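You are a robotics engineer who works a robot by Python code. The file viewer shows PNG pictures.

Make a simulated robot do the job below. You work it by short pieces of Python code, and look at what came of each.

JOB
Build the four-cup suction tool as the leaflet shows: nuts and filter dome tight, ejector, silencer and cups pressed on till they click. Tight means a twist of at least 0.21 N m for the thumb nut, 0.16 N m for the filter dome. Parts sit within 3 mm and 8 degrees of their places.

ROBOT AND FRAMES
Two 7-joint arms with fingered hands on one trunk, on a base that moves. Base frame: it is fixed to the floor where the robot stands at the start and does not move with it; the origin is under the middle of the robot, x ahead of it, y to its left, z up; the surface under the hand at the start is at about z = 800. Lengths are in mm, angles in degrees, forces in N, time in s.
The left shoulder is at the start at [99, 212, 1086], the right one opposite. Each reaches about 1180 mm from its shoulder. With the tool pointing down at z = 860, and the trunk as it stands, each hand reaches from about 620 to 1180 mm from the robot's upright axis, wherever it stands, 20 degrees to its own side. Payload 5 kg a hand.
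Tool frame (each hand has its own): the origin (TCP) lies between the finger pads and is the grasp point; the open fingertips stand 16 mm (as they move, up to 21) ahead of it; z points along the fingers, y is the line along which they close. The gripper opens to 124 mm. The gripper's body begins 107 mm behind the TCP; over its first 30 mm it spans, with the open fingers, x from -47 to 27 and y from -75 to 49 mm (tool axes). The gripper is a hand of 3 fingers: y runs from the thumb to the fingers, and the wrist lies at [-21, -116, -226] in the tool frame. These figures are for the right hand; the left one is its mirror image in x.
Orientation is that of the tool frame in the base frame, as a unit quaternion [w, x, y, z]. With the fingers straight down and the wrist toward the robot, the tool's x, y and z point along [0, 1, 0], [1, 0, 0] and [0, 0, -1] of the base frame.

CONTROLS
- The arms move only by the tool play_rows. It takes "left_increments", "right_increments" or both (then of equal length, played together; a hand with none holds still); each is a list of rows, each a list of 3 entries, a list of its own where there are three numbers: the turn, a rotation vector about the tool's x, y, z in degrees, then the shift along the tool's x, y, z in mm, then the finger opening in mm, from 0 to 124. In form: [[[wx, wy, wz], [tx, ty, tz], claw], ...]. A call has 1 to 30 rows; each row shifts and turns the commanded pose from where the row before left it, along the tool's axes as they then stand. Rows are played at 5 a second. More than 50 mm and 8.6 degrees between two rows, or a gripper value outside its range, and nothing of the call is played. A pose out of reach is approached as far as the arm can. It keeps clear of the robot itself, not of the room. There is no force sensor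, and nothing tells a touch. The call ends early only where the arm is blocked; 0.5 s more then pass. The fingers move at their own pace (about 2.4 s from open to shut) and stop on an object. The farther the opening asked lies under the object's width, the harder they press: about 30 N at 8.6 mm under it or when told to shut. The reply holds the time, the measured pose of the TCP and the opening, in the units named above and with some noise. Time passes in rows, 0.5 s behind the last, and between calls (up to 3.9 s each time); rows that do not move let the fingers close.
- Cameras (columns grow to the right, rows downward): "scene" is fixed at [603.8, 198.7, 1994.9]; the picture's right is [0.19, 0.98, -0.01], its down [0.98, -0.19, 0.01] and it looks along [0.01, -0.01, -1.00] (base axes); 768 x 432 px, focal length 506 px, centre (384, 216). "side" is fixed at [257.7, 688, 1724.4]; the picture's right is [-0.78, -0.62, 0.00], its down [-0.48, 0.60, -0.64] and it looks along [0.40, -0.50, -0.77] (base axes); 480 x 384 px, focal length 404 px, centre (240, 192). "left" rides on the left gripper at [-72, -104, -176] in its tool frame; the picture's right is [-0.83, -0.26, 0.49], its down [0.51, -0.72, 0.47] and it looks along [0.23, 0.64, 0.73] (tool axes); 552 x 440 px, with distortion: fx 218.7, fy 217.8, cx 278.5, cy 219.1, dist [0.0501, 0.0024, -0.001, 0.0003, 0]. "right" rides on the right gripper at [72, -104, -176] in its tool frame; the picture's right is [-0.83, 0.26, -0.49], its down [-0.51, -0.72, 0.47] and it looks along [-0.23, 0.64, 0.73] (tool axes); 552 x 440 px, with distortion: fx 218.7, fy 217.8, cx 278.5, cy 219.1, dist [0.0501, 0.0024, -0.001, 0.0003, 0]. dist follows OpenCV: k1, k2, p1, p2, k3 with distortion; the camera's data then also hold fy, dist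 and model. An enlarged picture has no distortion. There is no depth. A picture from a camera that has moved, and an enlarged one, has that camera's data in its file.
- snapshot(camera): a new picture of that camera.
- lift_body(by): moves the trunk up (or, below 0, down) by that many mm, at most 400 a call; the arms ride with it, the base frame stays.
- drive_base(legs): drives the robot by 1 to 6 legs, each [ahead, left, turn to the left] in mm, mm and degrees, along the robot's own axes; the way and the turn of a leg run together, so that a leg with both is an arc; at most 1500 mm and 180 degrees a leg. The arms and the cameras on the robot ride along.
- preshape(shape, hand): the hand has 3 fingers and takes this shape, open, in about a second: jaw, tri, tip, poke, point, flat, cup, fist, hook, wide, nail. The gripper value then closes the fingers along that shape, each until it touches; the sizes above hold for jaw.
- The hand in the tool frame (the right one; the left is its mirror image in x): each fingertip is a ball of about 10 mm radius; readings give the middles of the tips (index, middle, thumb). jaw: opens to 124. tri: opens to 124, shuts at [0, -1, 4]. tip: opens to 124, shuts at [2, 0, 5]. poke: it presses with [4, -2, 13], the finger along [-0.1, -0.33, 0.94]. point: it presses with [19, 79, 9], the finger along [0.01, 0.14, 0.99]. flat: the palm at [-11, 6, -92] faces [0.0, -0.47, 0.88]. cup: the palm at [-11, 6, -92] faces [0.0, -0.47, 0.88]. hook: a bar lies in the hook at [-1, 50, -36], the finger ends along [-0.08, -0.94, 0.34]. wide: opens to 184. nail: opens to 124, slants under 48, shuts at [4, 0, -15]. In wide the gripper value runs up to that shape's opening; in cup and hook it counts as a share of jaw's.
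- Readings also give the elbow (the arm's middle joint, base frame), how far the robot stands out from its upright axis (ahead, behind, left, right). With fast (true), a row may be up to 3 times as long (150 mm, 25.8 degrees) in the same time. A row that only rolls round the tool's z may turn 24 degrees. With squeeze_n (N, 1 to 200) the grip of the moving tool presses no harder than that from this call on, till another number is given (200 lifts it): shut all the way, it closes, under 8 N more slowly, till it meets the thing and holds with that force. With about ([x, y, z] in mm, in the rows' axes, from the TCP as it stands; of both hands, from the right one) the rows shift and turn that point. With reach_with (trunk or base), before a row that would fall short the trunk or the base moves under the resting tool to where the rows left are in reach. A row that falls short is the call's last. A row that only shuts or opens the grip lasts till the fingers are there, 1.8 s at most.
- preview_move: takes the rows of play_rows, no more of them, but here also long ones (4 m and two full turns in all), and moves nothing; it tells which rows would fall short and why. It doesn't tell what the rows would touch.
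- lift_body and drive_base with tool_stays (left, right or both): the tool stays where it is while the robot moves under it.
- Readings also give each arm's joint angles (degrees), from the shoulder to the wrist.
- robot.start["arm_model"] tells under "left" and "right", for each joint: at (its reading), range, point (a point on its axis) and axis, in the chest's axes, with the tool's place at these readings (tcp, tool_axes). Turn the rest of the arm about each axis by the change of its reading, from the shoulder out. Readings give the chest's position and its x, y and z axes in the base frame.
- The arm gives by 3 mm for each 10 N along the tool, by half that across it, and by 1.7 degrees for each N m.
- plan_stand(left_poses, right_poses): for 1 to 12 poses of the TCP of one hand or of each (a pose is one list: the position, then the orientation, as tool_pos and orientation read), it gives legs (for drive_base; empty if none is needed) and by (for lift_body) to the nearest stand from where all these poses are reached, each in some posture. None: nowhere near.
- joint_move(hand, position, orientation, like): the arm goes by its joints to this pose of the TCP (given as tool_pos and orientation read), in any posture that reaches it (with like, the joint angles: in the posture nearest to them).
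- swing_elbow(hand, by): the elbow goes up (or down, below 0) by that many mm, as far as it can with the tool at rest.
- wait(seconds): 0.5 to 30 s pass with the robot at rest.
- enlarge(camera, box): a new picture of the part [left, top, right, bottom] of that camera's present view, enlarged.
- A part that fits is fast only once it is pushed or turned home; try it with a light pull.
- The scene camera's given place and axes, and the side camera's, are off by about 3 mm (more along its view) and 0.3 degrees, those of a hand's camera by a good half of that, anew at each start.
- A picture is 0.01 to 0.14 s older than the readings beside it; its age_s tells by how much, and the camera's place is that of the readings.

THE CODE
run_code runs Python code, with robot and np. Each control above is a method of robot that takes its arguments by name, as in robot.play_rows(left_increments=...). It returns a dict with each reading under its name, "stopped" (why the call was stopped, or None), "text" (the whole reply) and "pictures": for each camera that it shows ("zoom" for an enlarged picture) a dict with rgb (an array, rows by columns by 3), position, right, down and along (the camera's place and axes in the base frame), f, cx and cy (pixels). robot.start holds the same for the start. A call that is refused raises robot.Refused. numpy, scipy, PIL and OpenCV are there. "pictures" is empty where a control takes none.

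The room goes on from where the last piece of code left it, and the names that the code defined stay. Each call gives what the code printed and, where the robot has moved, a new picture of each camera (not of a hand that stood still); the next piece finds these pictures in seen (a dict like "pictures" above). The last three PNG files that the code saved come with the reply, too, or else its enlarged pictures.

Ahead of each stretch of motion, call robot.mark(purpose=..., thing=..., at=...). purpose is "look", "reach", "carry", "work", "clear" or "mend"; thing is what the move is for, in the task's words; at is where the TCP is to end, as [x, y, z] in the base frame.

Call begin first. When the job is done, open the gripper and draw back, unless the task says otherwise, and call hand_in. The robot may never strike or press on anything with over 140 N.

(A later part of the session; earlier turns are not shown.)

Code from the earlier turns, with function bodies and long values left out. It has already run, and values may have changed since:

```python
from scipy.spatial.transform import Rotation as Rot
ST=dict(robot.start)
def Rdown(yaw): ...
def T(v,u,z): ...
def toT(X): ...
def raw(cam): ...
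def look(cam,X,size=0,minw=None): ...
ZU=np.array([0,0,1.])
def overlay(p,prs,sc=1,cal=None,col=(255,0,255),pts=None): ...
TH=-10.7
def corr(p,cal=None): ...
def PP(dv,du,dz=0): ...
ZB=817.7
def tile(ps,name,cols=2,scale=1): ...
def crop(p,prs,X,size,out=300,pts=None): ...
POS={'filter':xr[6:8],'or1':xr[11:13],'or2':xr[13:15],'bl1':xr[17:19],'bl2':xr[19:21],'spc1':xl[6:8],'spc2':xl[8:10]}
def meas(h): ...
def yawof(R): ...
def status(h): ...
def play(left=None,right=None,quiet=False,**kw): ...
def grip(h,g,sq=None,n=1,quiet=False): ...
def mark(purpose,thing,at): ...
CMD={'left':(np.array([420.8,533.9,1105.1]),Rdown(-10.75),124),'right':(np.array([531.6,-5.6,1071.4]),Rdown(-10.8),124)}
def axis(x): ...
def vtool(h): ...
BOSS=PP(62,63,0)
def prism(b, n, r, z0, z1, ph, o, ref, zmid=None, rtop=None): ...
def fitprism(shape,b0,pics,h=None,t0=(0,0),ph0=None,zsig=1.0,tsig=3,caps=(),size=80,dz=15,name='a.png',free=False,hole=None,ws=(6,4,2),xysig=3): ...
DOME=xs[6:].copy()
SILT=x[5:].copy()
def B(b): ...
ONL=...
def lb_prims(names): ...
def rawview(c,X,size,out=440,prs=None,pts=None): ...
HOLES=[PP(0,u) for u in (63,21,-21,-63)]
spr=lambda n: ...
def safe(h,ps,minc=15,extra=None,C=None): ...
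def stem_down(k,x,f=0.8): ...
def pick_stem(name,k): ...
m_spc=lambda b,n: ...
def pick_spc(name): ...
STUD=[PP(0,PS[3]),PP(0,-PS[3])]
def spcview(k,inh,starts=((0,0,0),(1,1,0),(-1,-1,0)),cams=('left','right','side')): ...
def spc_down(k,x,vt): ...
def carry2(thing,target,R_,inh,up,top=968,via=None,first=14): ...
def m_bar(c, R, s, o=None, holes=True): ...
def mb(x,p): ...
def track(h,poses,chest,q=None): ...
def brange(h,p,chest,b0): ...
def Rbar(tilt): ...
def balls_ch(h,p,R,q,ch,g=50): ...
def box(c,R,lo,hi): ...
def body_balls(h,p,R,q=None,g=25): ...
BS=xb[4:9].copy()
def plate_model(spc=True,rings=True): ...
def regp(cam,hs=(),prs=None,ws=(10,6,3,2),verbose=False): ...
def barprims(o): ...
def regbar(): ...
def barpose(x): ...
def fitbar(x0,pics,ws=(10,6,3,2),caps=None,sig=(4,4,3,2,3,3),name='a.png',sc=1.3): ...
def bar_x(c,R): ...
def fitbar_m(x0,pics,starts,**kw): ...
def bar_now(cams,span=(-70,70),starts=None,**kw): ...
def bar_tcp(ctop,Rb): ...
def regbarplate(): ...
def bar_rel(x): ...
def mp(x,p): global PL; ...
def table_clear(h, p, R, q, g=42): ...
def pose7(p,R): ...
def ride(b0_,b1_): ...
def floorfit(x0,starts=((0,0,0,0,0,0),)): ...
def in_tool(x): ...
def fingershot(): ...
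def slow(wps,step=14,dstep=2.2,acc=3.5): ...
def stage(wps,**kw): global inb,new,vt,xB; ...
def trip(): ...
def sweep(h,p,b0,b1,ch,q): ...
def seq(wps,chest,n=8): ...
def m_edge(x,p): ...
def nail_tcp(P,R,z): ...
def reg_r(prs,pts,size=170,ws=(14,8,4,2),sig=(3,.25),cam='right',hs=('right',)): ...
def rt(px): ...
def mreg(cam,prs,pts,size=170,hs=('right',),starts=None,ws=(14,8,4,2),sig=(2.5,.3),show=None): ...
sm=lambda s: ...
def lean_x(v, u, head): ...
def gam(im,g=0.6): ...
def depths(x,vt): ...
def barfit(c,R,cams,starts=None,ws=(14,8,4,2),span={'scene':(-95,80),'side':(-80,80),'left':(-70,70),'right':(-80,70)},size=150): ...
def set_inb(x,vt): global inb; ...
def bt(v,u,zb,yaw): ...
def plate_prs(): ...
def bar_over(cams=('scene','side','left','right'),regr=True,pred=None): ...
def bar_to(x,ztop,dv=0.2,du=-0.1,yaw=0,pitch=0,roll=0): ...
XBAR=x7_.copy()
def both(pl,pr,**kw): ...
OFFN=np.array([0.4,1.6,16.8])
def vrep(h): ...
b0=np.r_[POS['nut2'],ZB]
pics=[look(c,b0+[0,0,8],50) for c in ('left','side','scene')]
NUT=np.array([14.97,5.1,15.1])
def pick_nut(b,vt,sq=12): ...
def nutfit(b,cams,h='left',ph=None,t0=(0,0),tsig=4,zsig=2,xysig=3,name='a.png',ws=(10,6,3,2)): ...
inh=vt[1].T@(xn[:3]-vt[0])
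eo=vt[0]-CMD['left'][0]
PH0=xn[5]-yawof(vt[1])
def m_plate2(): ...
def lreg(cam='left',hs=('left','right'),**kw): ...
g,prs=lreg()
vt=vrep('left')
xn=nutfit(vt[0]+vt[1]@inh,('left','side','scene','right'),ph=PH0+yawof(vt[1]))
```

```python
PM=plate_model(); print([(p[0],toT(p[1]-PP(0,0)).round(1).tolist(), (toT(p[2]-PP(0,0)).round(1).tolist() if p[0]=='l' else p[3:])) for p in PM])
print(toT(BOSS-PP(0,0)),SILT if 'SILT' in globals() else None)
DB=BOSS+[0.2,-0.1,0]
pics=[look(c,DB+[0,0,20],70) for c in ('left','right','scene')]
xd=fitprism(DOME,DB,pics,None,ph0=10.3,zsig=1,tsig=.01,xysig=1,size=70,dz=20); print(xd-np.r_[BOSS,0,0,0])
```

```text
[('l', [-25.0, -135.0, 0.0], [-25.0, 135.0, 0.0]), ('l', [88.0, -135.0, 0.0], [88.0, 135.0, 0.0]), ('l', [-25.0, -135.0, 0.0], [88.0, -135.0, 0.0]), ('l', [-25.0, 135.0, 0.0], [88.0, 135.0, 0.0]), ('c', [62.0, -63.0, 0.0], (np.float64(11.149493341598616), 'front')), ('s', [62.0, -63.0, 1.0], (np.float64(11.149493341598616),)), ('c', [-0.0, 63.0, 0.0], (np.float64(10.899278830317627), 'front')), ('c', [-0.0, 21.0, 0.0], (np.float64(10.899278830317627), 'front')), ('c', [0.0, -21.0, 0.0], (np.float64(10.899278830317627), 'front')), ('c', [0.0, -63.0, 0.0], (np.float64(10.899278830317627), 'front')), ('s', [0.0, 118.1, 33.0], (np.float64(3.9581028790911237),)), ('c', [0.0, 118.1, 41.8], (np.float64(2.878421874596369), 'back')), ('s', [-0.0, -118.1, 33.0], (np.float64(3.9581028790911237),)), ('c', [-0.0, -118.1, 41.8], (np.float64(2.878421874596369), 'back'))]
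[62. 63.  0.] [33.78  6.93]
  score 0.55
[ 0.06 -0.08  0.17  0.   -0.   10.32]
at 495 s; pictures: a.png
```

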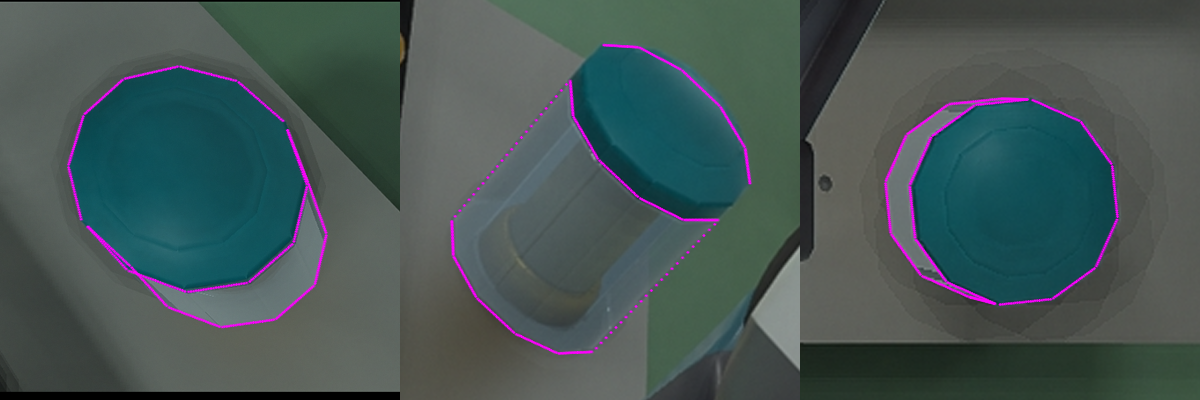

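```python
XD=xd.copy(); STEMTOP={i:HOLES[i]+T(0.2,-0.2,53.3) for i in range(4)}
def prs_now(cam):
    o=corr(raw(cam))[0]
    prs=PM[:6]+m_bar(*barpose(XBAR),BS,o,holes=False)+prism(XD[:3],ZU,DOME[0],DOME[1],DOME[2],XD[5],o,(XD[:3],ZU,XD[5]),zmid=DOME[3])
    return prs
def lreg(cam='left',hs=('left','right'),pts=None,show=None,**kw):
    prs=prs_now(cam); g=mreg(cam,prs,pts or [PP(25,-70,10),PP(25,0,10),PP(25,85,10)],size=170,hs=hs,ws=(14,8,4,2),**kw)
    if show: tile([overlay(p,prs) for p in g],show,cols=3,scale=1.1)
    return g
lreg('left',show='b.png'); vt=vrep('left'); lreg('right',show='c.png')
xn=nutfit(vt[0]+vt[1]@inh,('left','right'),ph=PH0+yawof(vt[1]),tsig=2,zsig=1); print(toT(xn[:3]-STUD[0]),xn[3:],'nut in tool',vt[1].T@(xn[:3]-vt[0]),vt[1].T@axis(xn))
```

```text
left scores [1336, 1336, 1336, 1336, 1336, 1336, 1336] adj [-0.49 -1.53  1.31 -0.17 -0.    0.08]
  left vt-cmd [0.57 0.53 1.93] rot [0.09 0.56 0.6 ]
   right scores [689, 688, 687, 686, 685, 682, 682] adj [ 0.26 -0.46 -2.48 -0.06 -0.34  0.1 ]
  score 0.50
[ 0.21 -1.47 53.15] [ -0.28   1.92 147.72] nut in tool [ 1.03 -0.43 17.63] [-0.02  0.01 -1.  ]
at 495 s; pictures: b.png, c.png, a.png
```

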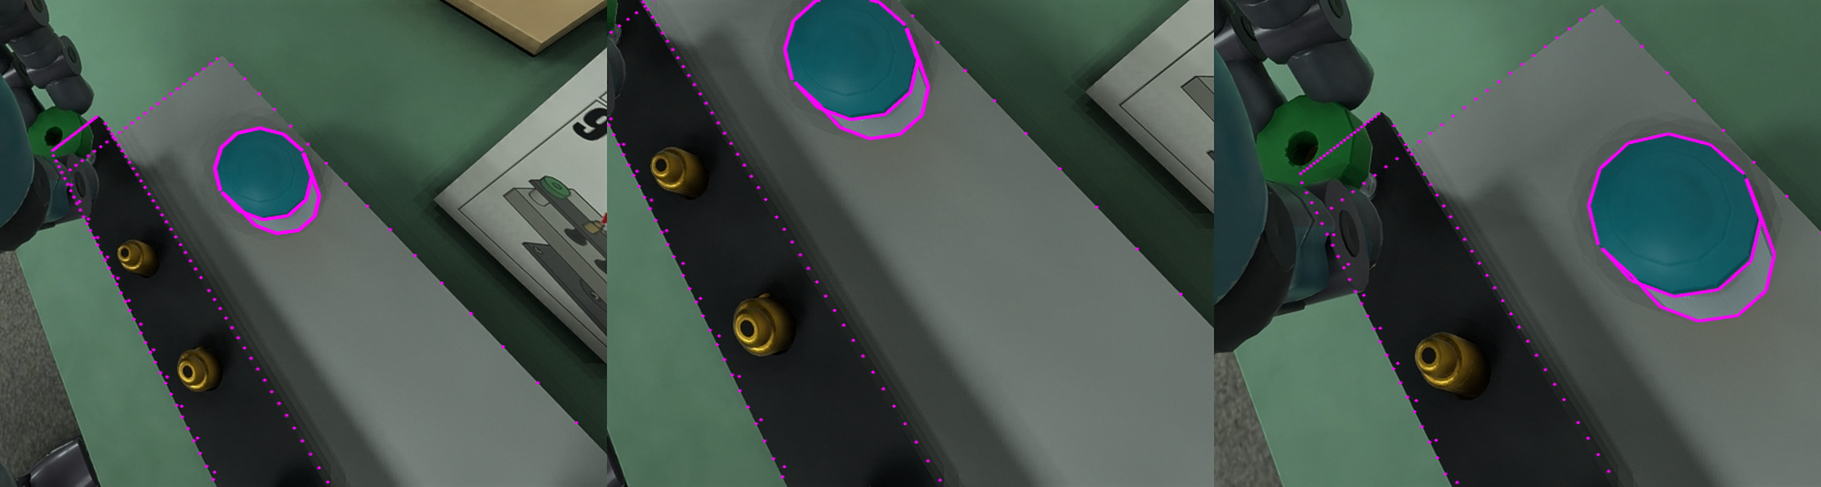

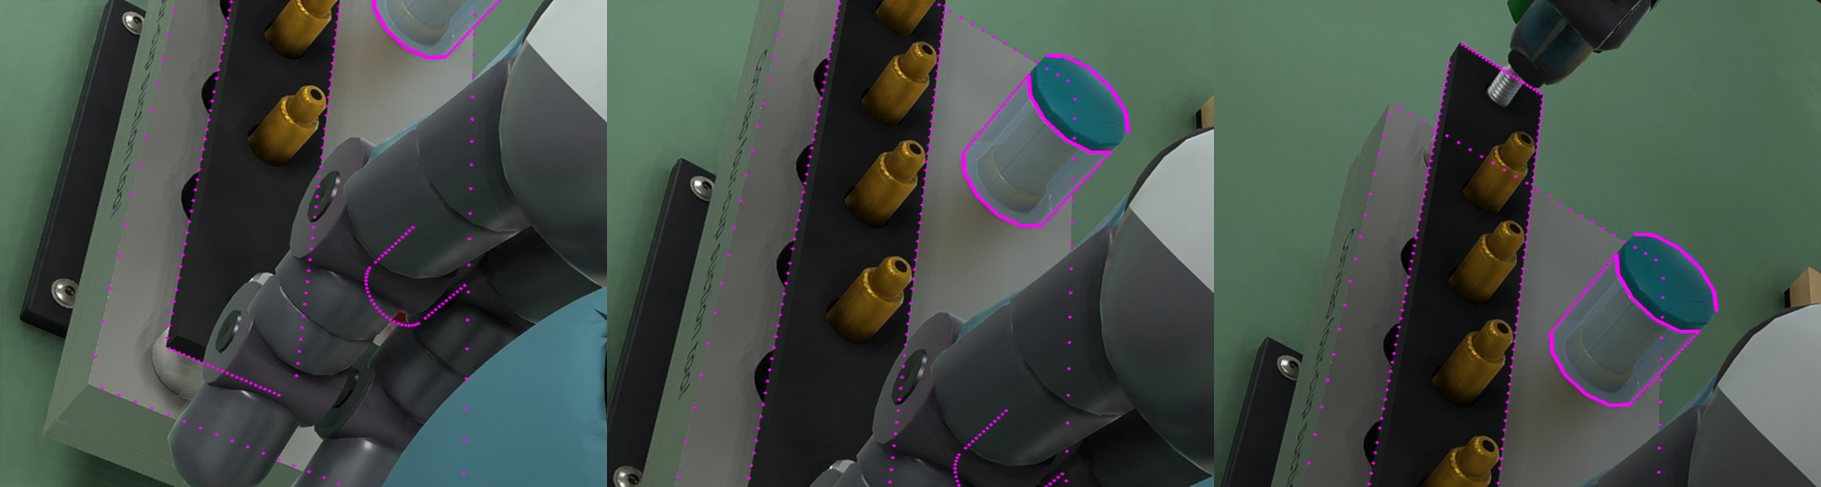

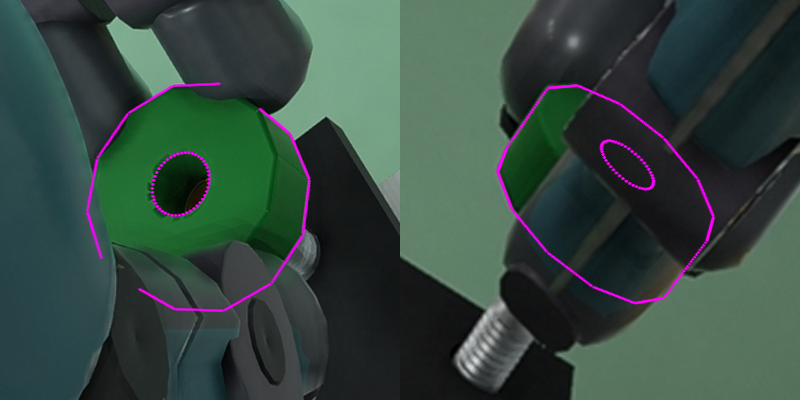

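```python
def nut_to(x,vt,target,level=True):
    c0,R0_,g0=CMD['left']; z=vt[1][:,2]*-1; n=(axis(x)+z)/np.linalg.norm(axis(x)+z); ax=np.cross(n,ZU)
    Q=Rot.from_rotvec(ax).as_matrix() if level else np.eye(3)
    return np.asarray(target)+Q@(c0-x[:3]),Q@R0_
def nutnow(k,cams=('left','right'),ph=None,inh_=None,**kw):
    lreg('left',pts=[PP(25,-70,10),PP(25,0,10),PP(25,85,10)],starts=[np.zeros(3),np.array([1.5,0,1]),np.array([-1.5,0,1]),np.array([0,-2,1.])]); vt=vrep('left')
    if 'right' in cams: lreg('right',starts=[np.zeros(3),np.array([0,0,-2.])])
    x=nutfit(vt[0]+vt[1]@(inh if inh_ is None else inh_),cams,ph=PH0+yawof(vt[1]) if ph is None else ph,**{**dict(tsig=2,zsig=1.5),**kw})
    print('  nut-stud',toT(x[:3]-STUD[k]),'tilt',x[3:5],'ph %.1f'%(x[5]%30),'ph-yaw %.1f'%((x[5]-yawof(vt[1]))%30),'in tool',vt[1].T@(x[:3]-vt[0])); return x,vt
inh=vt[1].T@(xn[:3]-vt[0]); PH0=xn[5]-yawof(vt[1])
p1_,R1_=nut_to(xn,vt,STUD[0]+[0,0,43.3]); c0,R0_,g0=CMD['left']
play(left=[(c0+np.r_[(p1_-c0)[:2]*a,(p1_-c0)[2]*s],R1_,g0) for a,s in ((.6,.15),(1,.42),(1,.7),(1,.9),(1,1))])
xn,vt=nutnow(0)
```

```text
left t496.3 pos [602.9 407.7 928.7] yaw 69.9 err [ 1.7   1.61 -0.3 ] [-0.27  0.34  0.55] w 17.8 tips [[-12.8, 15.2, 5.5], [11.4, 19.3, 5.8], [1.1, -23.6, 4.1]] q [-21, 147, 62, 121, 96, -104, 159]
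   left scores [1344, 1344, 1344, 1344] adj [-0.31 -0.65  0.28 -0.17 -0.1   0.19]
  left vt-cmd [0.84 1.13 0.71] rot [-0.23  0.84  0.61]
   right scores [702, 701] adj [ 0.28 -0.29 -1.97 -0.01 -0.35  0.12]
  score 0.52
  nut-stud [ 0.54  0.14 42.08] tilt [ 0.06 -0.57] ph 25.4 ph-yaw 15.5 in tool [ 0.67 -0.74 17.63]
at 496 s; pictures: scene, left, side, a.png
```

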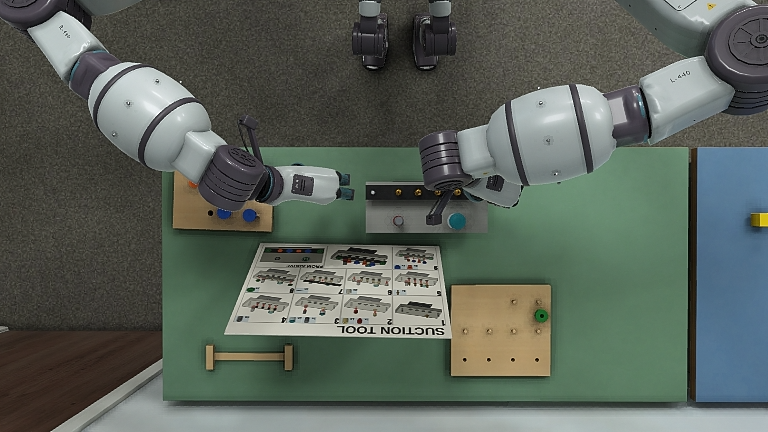

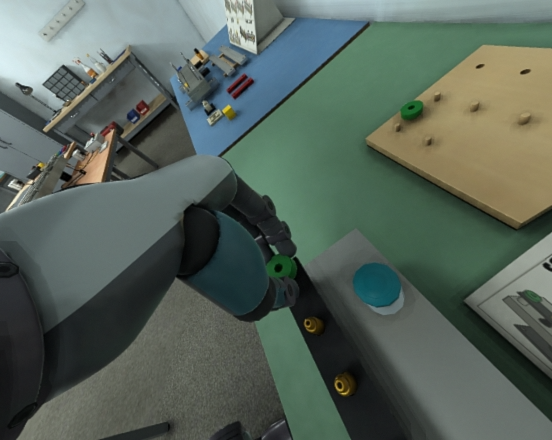

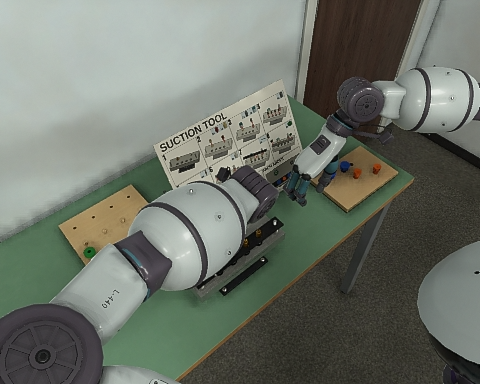

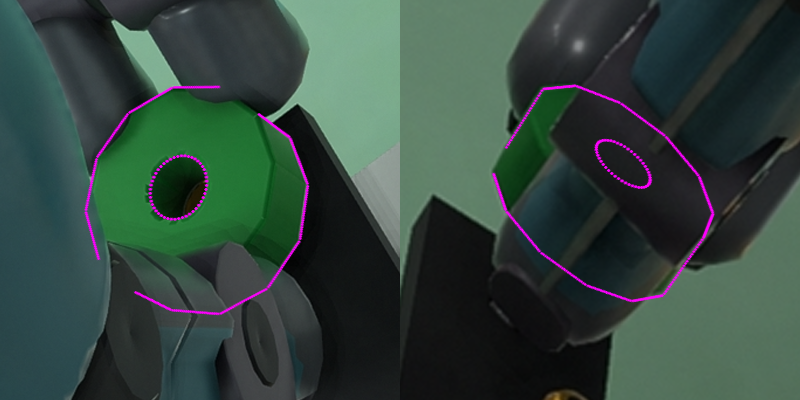

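```python
inh=vt[1].T@(xn[:3]-vt[0]); PH0=xn[5]-yawof(vt[1])
p1_,R1_=nut_to(xn,vt,STUD[0]+[0,0,38.0],level=False); c0,R0_,g0=CMD['left']
play(left=[(c0+np.r_[(p1_-c0)[:2]*a,(p1_-c0)[2]*s],R1_,g0) for a,s in ((1,.1),(1,.35),(1,.6),(1,.82),(1,1))])
xn,vt=nutnow(0)
```

```text
left t497.8 pos [603.6 407.1 924.2] yaw 69.8 err [ 2.96  1.05 -0.72] [-0.22  0.56  0.53] w 17.9 tips [[-13.3, 16.2, 5.4], [11.4, 19.3, 5.8], [0.1, -22.6, 4.4]] q [-22, 147, 63, 121, 95, -105, 160]
   left scores [1343, 1343, 1343, 1343] adj [-0.21 -1.42 -0.43 -0.2  -0.08  0.19]
  left vt-cmd [1.22 1.25 1.24] rot [-0.18  0.86  0.62]
   right scores [701, 699] adj [ 0.29 -0.33 -2.14  0.   -0.32  0.1 ]
  score 0.53
  nut-stud [ 0.55  0.06 38.66] tilt [-0.03 -0.26] ph 26.2 ph-yaw 16.3 in tool [ 0.49 -0.78 17.49]
at 498 s; pictures: scene, left, side, a.png
```

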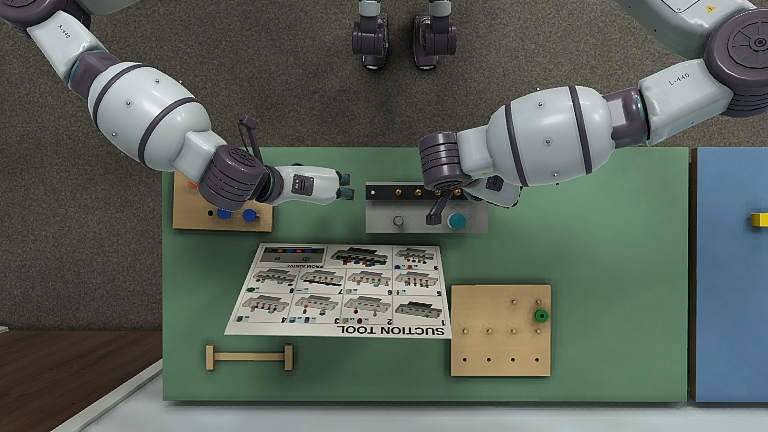

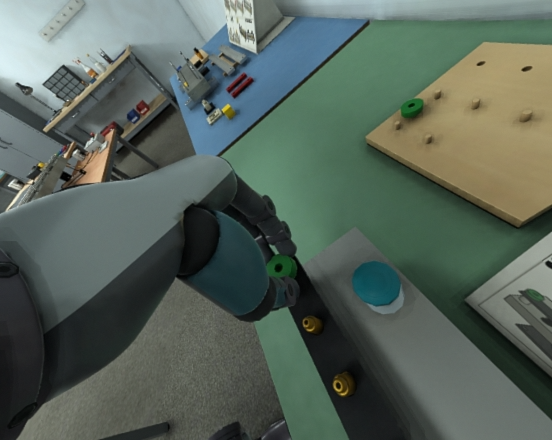

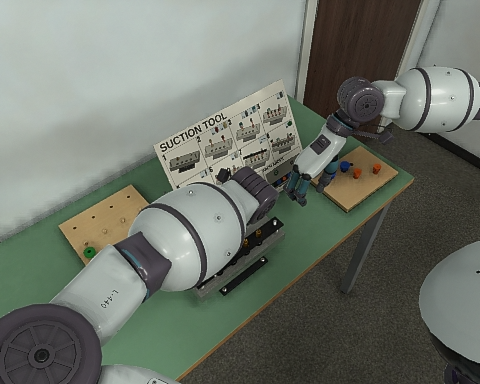

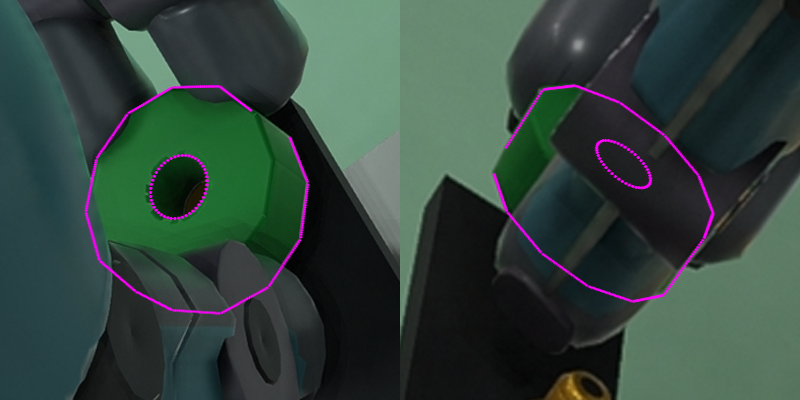

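```python
inh=vt[1].T@(xn[:3]-vt[0]); PH0=xn[5]-yawof(vt[1])
p1_,R1_=nut_to(xn,vt,STUD[0]+[0,0,34.3],level=False); c0,R0_,g0=CMD['left']
play(left=[(c0+np.r_[(p1_-c0)[:2]*a,(p1_-c0)[2]*s],R1_,g0) for a,s in ((1,.15),(1,.38),(1,.6),(1,.82),(1,1))])
xn,vt=nutnow(0)
```

```text
left t499.1 pos [603.7 406.9 920.6] yaw 69.9 err [3.61 0.8  0.04] [-0.34  0.59  0.55] w 18.0 tips [[-13.3, 16.2, 5.4], [12.2, 20.1, 4.4], [0.1, -22.6, 4.4]] q [-22, 147, 62, 121, 95, -104, 160]
   left scores [1350, 1350, 1350, 1349] adj [ 0.07 -1.15 -0.2  -0.17 -0.02  0.23]
  left vt-cmd [1.38 1.14 2.23] rot [-0.23  0.79  0.63]
   right scores [699, 699] adj [ 0.21 -0.27 -2.08 -0.01 -0.34  0.11]
  score 0.53
  nut-stud [ 0.16  0.1  35.59] tilt [0.5  0.15] ph 26.3 ph-yaw 16.3 in tool [ 0.55 -0.57 17.2 ]
at 499 s; pictures: scene, left, side, a.png
```

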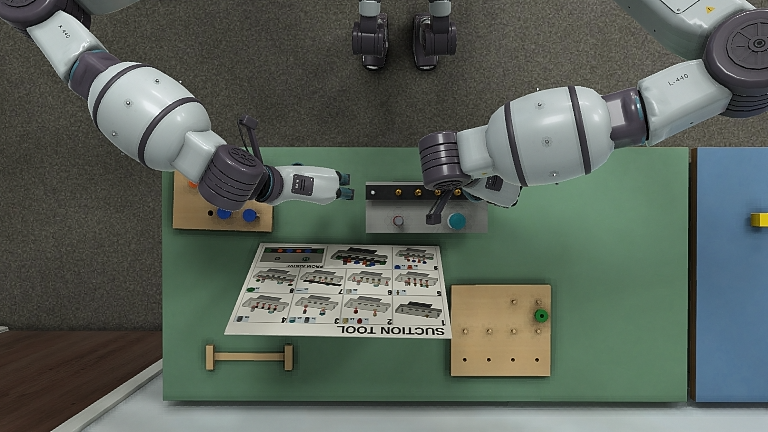

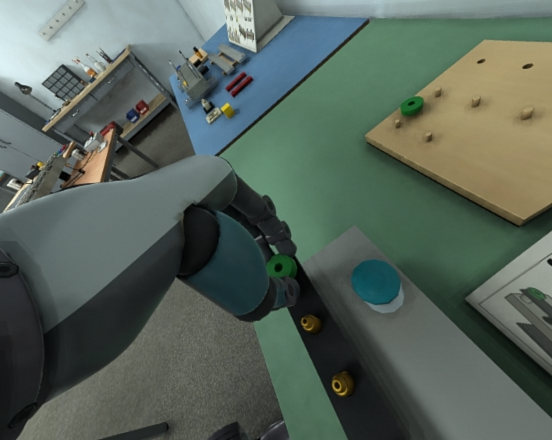

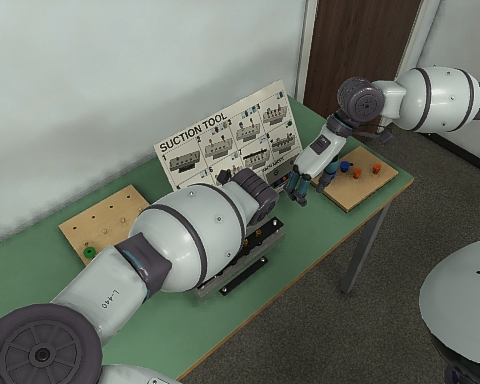

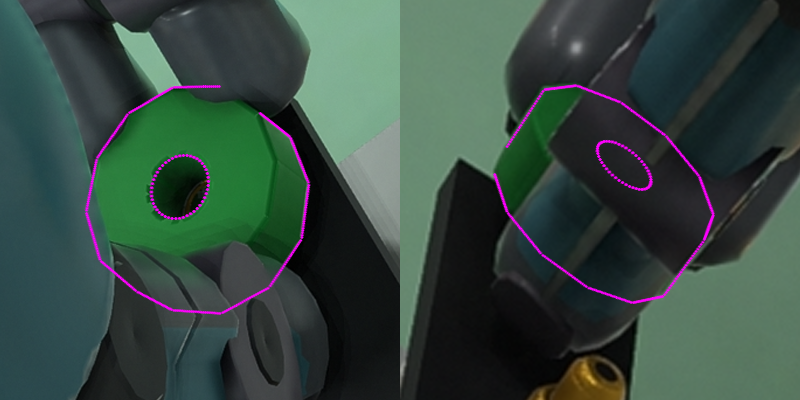

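```python
inh=vt[1].T@(xn[:3]-vt[0]); PH0=xn[5]-yawof(vt[1])
CMD['left']=(CMD['left'][0],Rot.from_rotvec(np.radians([-0.2,0,0.65])).as_matrix()@CMD['left'][1],CMD['left'][2])
def roll_rows(start,deg,g,n):
    p,R,_=start; w=np.ones(n); w[0]=w[-1]=0.3; w[1]=w[-2]=0.7; s=np.cumsum(w)/w.sum()
    return [(p,R@Rot.from_euler('z',-deg*t,degrees=True).as_matrix(),g) for t in s]
c0,R0_,g0=CMD['left']; EL=vt[0]-c0; print(toT(EL),yawof(R0_)-TH)
first=(np.r_[(STUD[0]-EL)[:2],c0[2]-0.6],Rdown(yawof(R0_)),g0)
ps=[first]+roll_rows(first,-285,g0,29)
print(toT(first[0]-c0)); safe('left',ps)
tr=track('left',[(p,R) for p,R,_ in ps],None); print([t[0].round().astype(int).tolist() for t in tr[::4]],min(t[2] for t in tr))
# gap between the arms along the stroke
def arm_gap(ps,h='left'):
    o='right' if h=='left' else 'left'; ob=body_balls(o,CMD[o][0],CMD[o][1],np.array(ST[o+'_joint angles'],float),CMD[o][2]); out=1e9
    for (p,R,g_),t in zip(ps,track(h,[(p,R) for p,R,_ in ps],None)):
        out=min(out,min(np.linalg.norm(c-c2)-r-r2 for c,r in body_balls(h,p,R,t[0],g_) for c2,r2 in ob))
    return out
print('arm gap',arm_gap(ps))
```

```text
[1.38 1.14 2.23] 80.65572319248942
[-0.65 -0.58 -0.6 ]
  n 30 clear (np.float64(123.2), 26, 14) | every row is in reach left fingertips at the last pose, as now bent (base frame): [[597.0, 427.0, 914.0], [580
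[[-25, 146, 65, 121, 95, -107, 160], [-23, 140, 65, 130, 78, -98, 134], [-22, 127, 64, 136, 65, -76, 93], [-23, 118, 63, 131, 79, -51, 39], [-29, 119, 69, 120, 117, -51, -29], [-37, 127, 76, 107, 134, -74, -73], [-40, 137, 79, 101, 135, -97, -105], [-41, 143, 80, 102, 126, -113, -133]] 1.0
arm gap 127.42789634563763
at 499 s; pictures: scene, side
```

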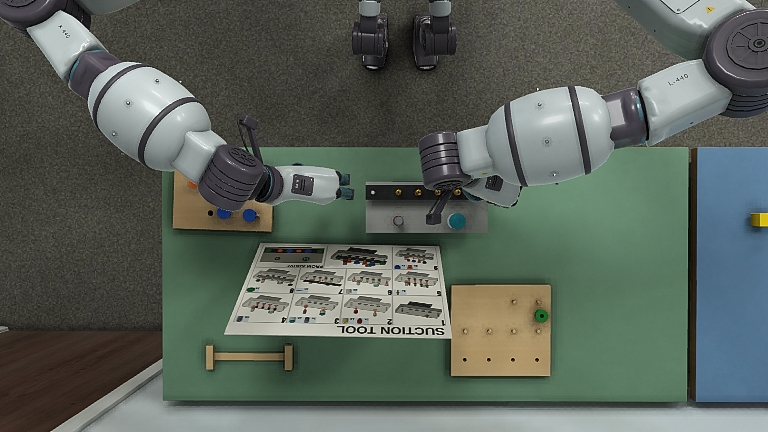

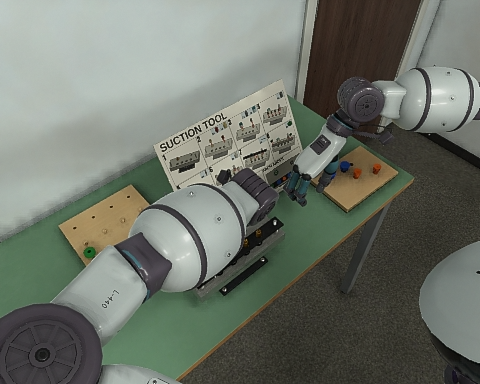

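```python
ps=[first]+roll_rows(first,-270,g0,28)
mark('work','thumb nut',first[0]); play(left=ps)
xn,vt=nutnow(0,cams=('left','right','side'))
```

```text
left t505.2 pos [602.6 407.7 919.6] yaw 159.9 err [ 3.25  2.06 -0.36] [ 0.22  0.29 -0.07] w 19.8 tips [[-12.2, 16.4, 4.5], [12.6, 18.5, 5.4], [-0.2, -22.0, 3.4]] q [-40, 142, 79, 100, 130, -109, -125]
   left scores [743, 743, 743, 742] adj [ 0.22 -0.77  1.23 -0.16 -0.17 -0.04]
  left vt-cmd [1.16 1.99 1.64] rot [0.01 0.42 0.31]
   right scores [633, 631] adj [ 0.27 -0.21 -2.4  -0.02 -0.36  0.13]
  score 0.60
  nut-stud [ 0.1  -0.13 34.72] tilt [-0.22  0.66] ph 28.5 ph-yaw 18.3 in tool [ 0.87 -0.59 16.87]
at 505 s; pictures: scene, left, side, a.png
```

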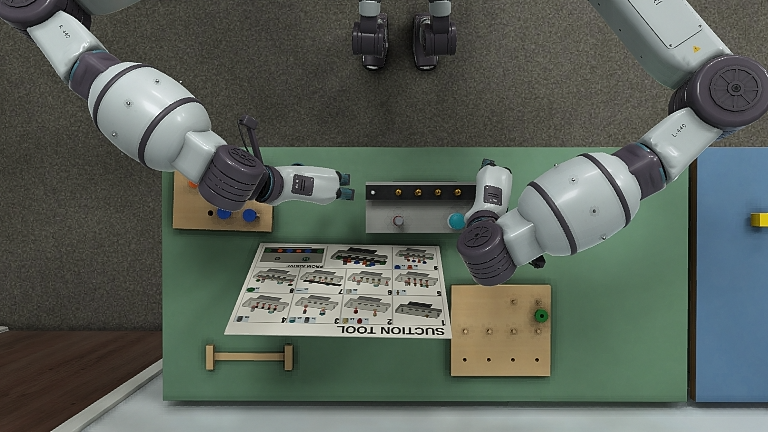

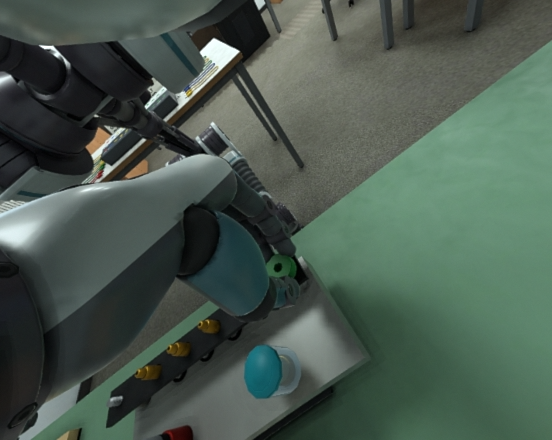

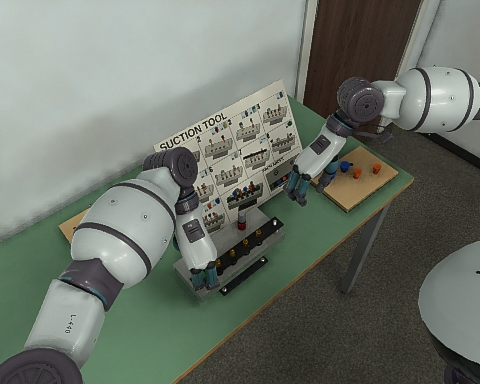

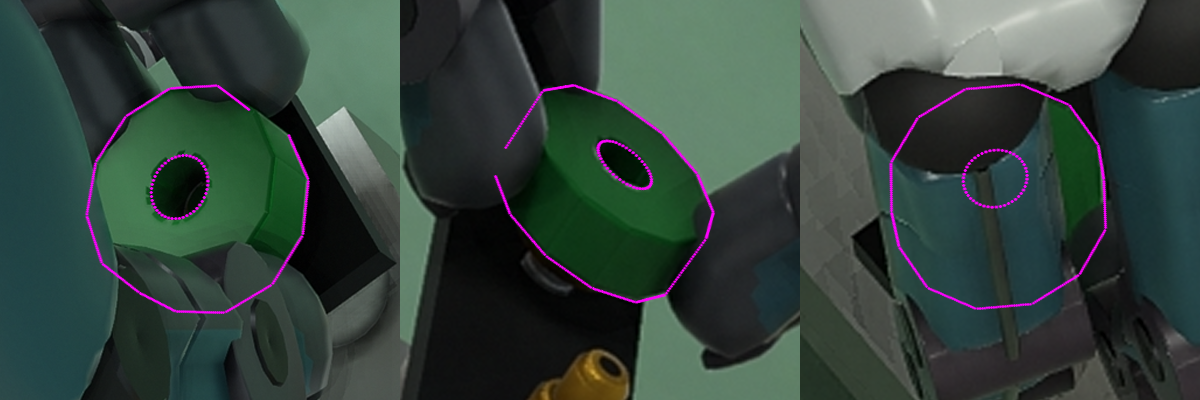

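```python
ELT=np.array([1.25,1.5,0.8])
def nut_regrip(k,nz,b1,sq=12,gopen=31,up=17.0):
    c0,R0_,_=CMD['left']; p1=STUD[k]+[0,0,nz+up]-T(*ELT); y0=yawof(R0_); b0=((y0-TH)-b1)%360-360+b1
    s=(p1,Rdown(y0),gopen); n=int(np.ceil((b1-b0)/18))+2
    ps=[(c0,R0_,gopen),s]+roll_rows(s,b1-b0,gopen,n); ps.append((ps[-1][0],ps[-1][1],0.))
    return play(left=ps,squeeze_n=sq,quiet=True)
def nut_stroke(deg,dz=-0.6,n=None):
    c0,R0_,g0=CMD['left']; s=(c0+[0,0,dz],R0_,g0); n=n or max(5,int(np.ceil(abs(deg)/10.5))+2)
    return play(left=[s]+roll_rows(s,-deg,g0,n))
nz=34.72
nut_regrip(0,nz,76); status('left'); print(ST['left_width'])
nut_stroke(270)
xn,vt=nutnow(0,cams=('left','right'),inh_=np.array([.5,-.5,17.]),ph=None)
```

```text
left t511.6 pos [601.  406.5 919.9] yaw 65.0 err [ 1.59  1.23 -1.02] [ 0.02  0.11 -0.26] w 21.8 tips [[-11.8, 19.2, 5.1], [12.1, 19.5, 4.1], [-0.3, -22.4, 3.1]] q [-22, 146, 62, 122, 93, -103, 156]
21.8
left t517.9 pos [604.1 406.  917.9] yaw 155.1 err [ 4.69  0.73 -2.42] [ 0.1   0.06 -0.21] w 21.5 tips [[-12.0, 18.4, 4.4], [13.0, 20.1, 4.8], [0.0, -21.1, 3.0]] q [-37, 143, 76, 100, 130, -109, -130]
   left scores [707, 707, 707, 707] adj [-0.81  0.1   1.71  0.1   0.08  0.11]
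  left vt-cmd [ 2.57  1.36 -0.04] rot [-0.06  0.28 -0.22]
   right scores [646, 645] adj [-0.99 -1.39 -1.99 -0.19 -0.2  -0.11]
  score 0.55
  nut-stud [-0.03 -0.18 33.26] tilt [-0.43  0.63] ph 25.8 ph-yaw 20.7 in tool [ 0.32  1.23 17.02]
at 518 s; pictures: scene, left, side, a.png
```

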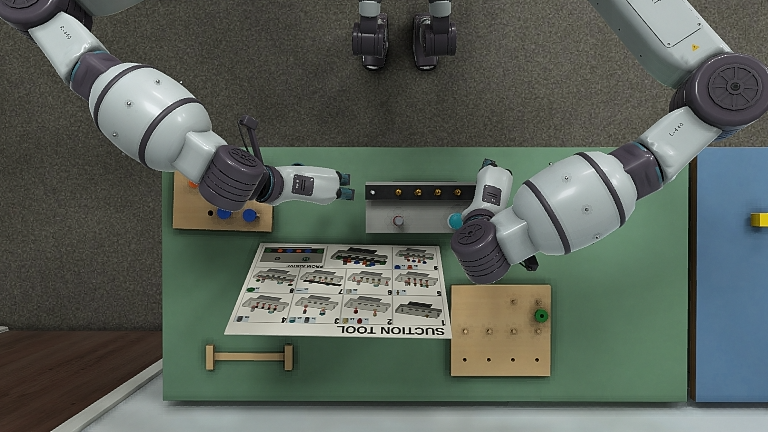

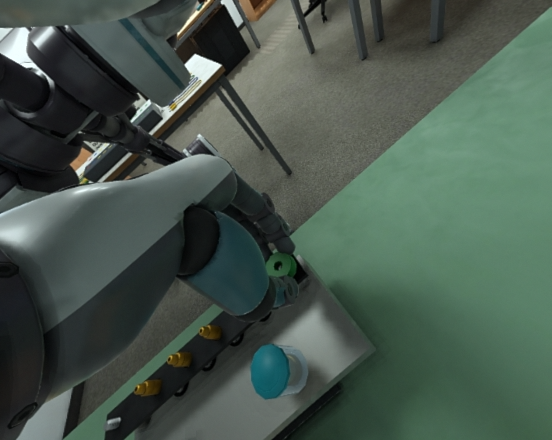

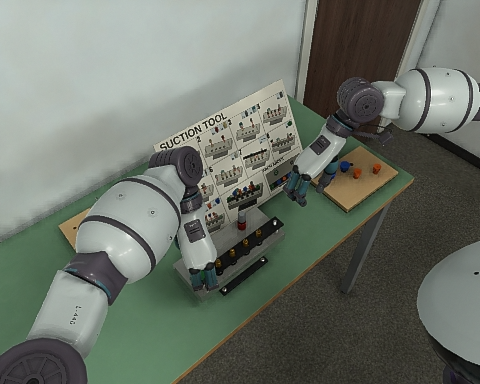

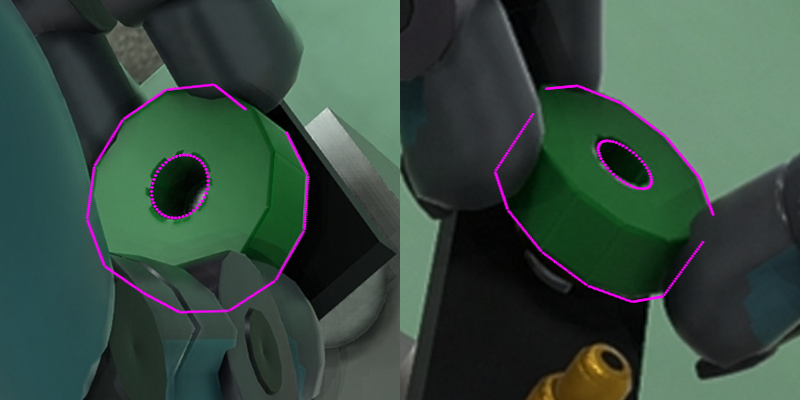

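```python
ELT=np.array([1.6,1.3,0.3]); PH0=xn[5]-yawof(vt[1])
nut_regrip(0,33.3,76); nut_stroke(270)
xn,vt=nutnow(0,cams=('left','right'),inh_=np.array([.4,.5,17.]),ph=xn[5]-270)
```

```text
left t530.6 pos [602.3 406.4 919.3] yaw 155.3 err [ 3.19  0.87 -0.1 ] [-0.34  0.32  0.05] w 21.5 tips [[-12.3, 18.2, 5.5], [13.3, 19.0, 5.6], [-0.1, -22.1, 3.2]] q [-38, 142, 77, 100, 129, -109, -130]
   left scores [733, 733, 732, 731] adj [-0.39 -0.24  0.3   0.17  0.15  0.05]
  left vt-cmd [2.16 0.67 0.54] rot [-0.38  0.44  0.01]
   right scores [650, 650] adj [-1.77 -1.22 -1.9  -0.18  0.   -0.31]
  score 0.57
  nut-stud [-0.22 -0.23 32.03] tilt [-0.32  0.89] ph 24.7 ph-yaw 19.4 in tool [-0.37  0.78 17.92]
at 531 s; pictures: scene, side, a.png
```

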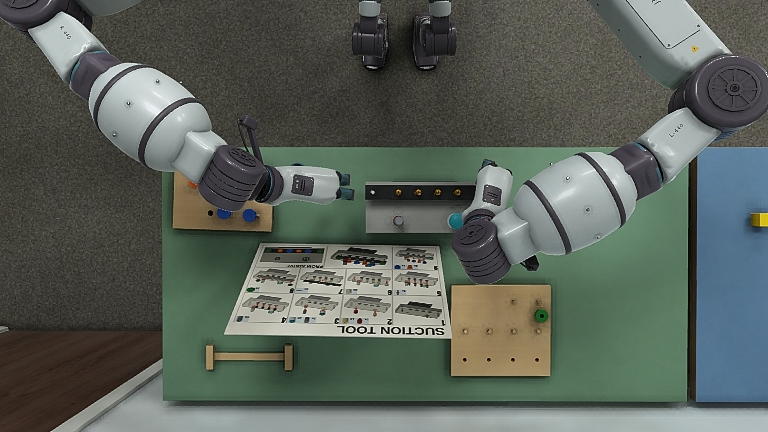

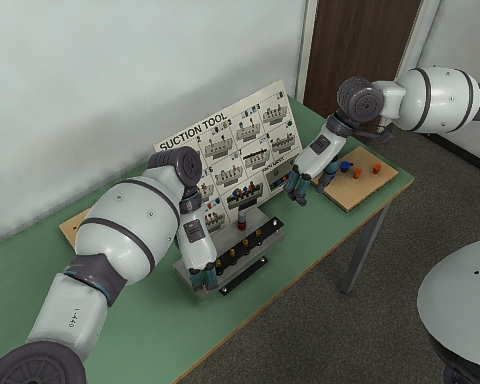

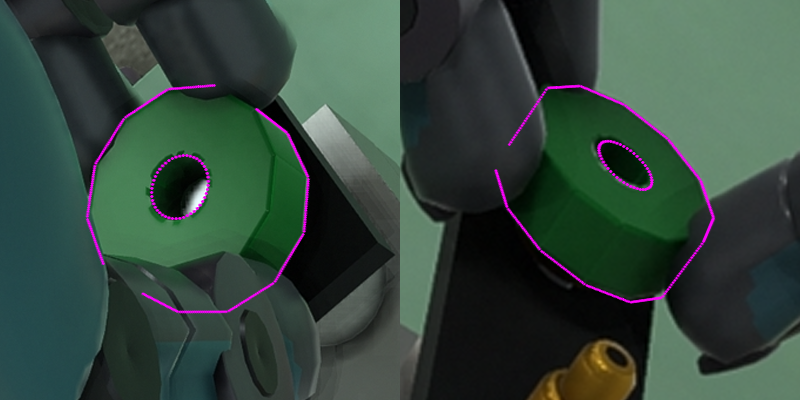

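```python
ELT=np.array([1.8,1.1,0.5])
nut_regrip(0,32.03,76,up=16.8); nut_stroke(270)
xp_=xn; xn,vt=nutnow(0,cams=('left','right'),inh_=np.array([0,.5,17.3]),ph=xn[5]-270)
```

```text
left t544.1 pos [602.4 407.6 916.4] yaw 155.5 err [ 3.45  1.84 -1.33] [-0.22  0.13  0.2 ] w 21.5 tips [[-12.0, 16.5, 5.6], [12.5, 17.9, 4.7], [-0.5, -23.2, 3.7]] q [-40, 142, 78, 100, 128, -109, -129]
   left scores [733, 732, 732, 732] adj [0.27 0.18 0.7  0.15 0.06 0.09]
  left vt-cmd [1.39 0.95 0.18] rot [-0.17  0.38  0.16]
   right scores [655, 652] adj [-1.98 -1.88 -1.22 -0.24  0.02 -0.31]
  score 0.58
  nut-stud [-0.37 -0.25 30.9 ] tilt [-0.52  0.78] ph 24.2 ph-yaw 18.7 in tool [ 0.   -0.14 17.01]
at 544 s; pictures: scene, side, a.png
```

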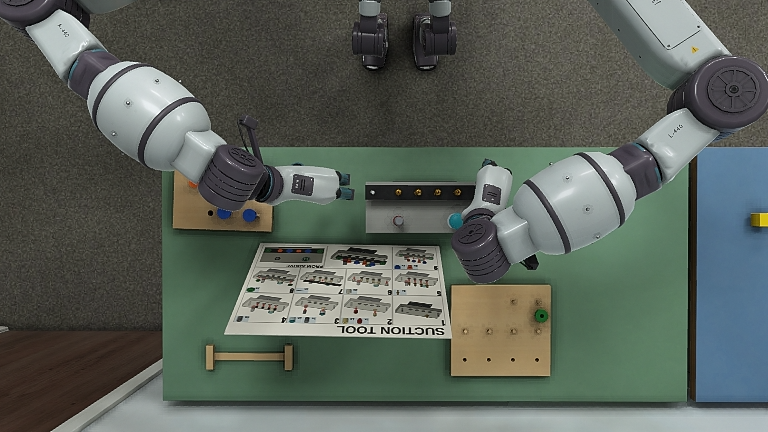

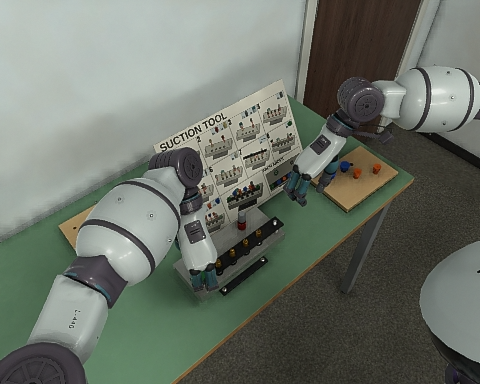

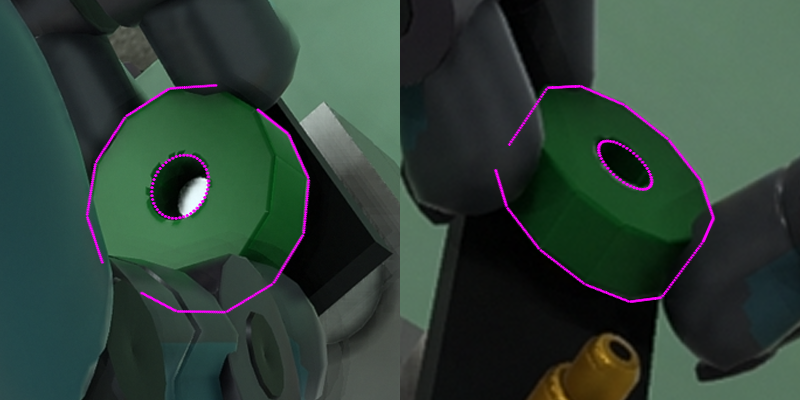

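```python
ELT=np.array([1.2,1.3,0.3])
nut_regrip(0,30.8,-14,sq=17,up=17.2); status('left')
xn0,vt=nutnow(0,cams=('left','right'),inh_=np.array([0,.3,17.3]),ph=xn[5],name='b.png')
nut_stroke(50,dz=-0.3,n=9)
xn,vt=nutnow(0,cams=('left','right'),inh_=np.array([0,.3,17.]),ph=None if False else xn0[5]-50)
```

```text
STOPPED: stopped in row 11 (left hand): the arm was blocked; the commanded pose is now the measured one
time: 547.7
left_tool_pos: [580.6, 402.9, 915.2]
left_orientation: [-0.009, 0.998, 0.058, -0.027]
left_width: 30.7
left_shape: tri
left_fingertips: [[-11.4, 23.8, 4.7], [16.0, 18.4, 2.1], [0.1, -26.6, 3.6]]
left_joint angles: [-24.7, 118.8, 63.8, 122.5, 116.0, -49.0, -20.4]
left_elbow: [406.5, 912.2, 1193.0]
right_tool_pos: [525.6, 75.9, 950.4]
right_orientation: [-0.002, 0.178, 0.984, 0.001]
right_width: 41.6
right_shape: tri
right_fingertips: [[12.9, 29.8, 5.4], [-12.2, 30.0, 5.8], [-0.3, -30.9, 3.2]]
right_joint angles: [140.5, 65.8, -94.2, 119.1, 117.4, -62.1, -30.7]
right_elbow: [157.0, -309.9, 1135.7]
left joints allow a turn about the tool's z of: [160.0, -160.0]
trunk travel left (down, up): [-272.0, 292.0]
robot x, y, heading: [-38.2, 368.7, -10.9]
stands out: [676.0, 297.0, 703.0, 716.0]
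chest position: [43.5, 354.6, 1092.3]
chest axes: [[0.7898, -0.1519, -0.5943], [0.1892, 0.9819, 0.0005], [0.5835, -0.1129, 0.8042]]
stopped in row 11 (left hand): the arm was blocked; the commanded pose is now the measured one
Traceback (most recent call last):
  File "code246", line 2, in <module>
    nut_regrip(0,30.8,-14,sq=17,up=17.2); status('left')
    ~~~~~~~~~~^^^^^^^^^^^^^^^^^^^^^^^^^^
  File "code243", line 6, in nut_regrip
    return play(left=ps,squeeze_n=sq,quiet=True)
RuntimeError: stopped
at 548 s; pictures: scene, left, side
```

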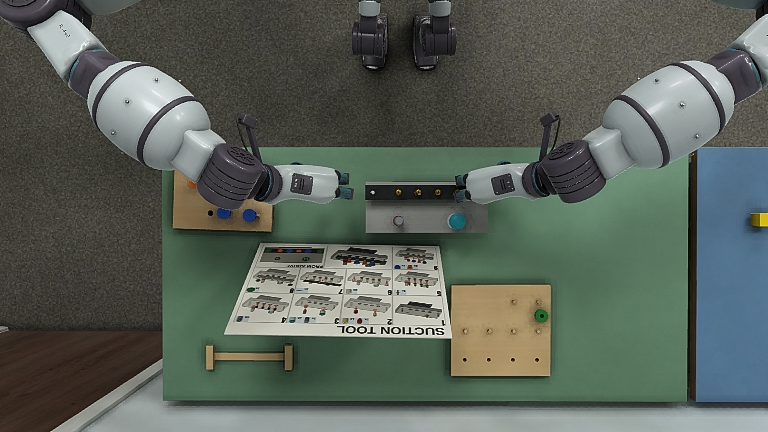

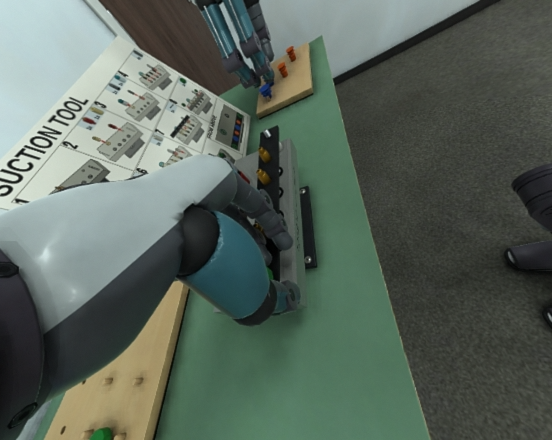

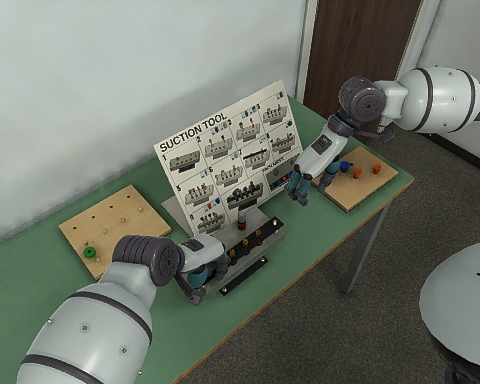

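```python
print(CMD['left'],toT(CMD['left'][0]-STUD[0]),yawof(CMD['left'][1])-TH); print(toT(meas('left')[0]-STUD[0]), toT(meas('left')[1].T))
X=PP(-5,92,50)
ims=[gam(rawview(c,X,150,600),.7) for c in ('scene','side','right','left')]
tile(ims,'a.png',cols=2,scale=1.3)
```

```text
(array([599.5 , 405.45, 917.7 ]), array([[ 0.42,  0.91,  0.  ],
       [ 0.91, -0.42,  0.  ],
       [ 0.  ,  0.  , -1.  ]]), 0.0) [-1.2 -1.3 47.7] -14.000000000000004
[-19.3   -7.32  45.2 ] [[ 0.95  0.3  -0.05]
 [ 0.3  -0.95 -0.02]
 [-0.06  0.   -1.  ]]
at 548 s; pictures: a.png
```

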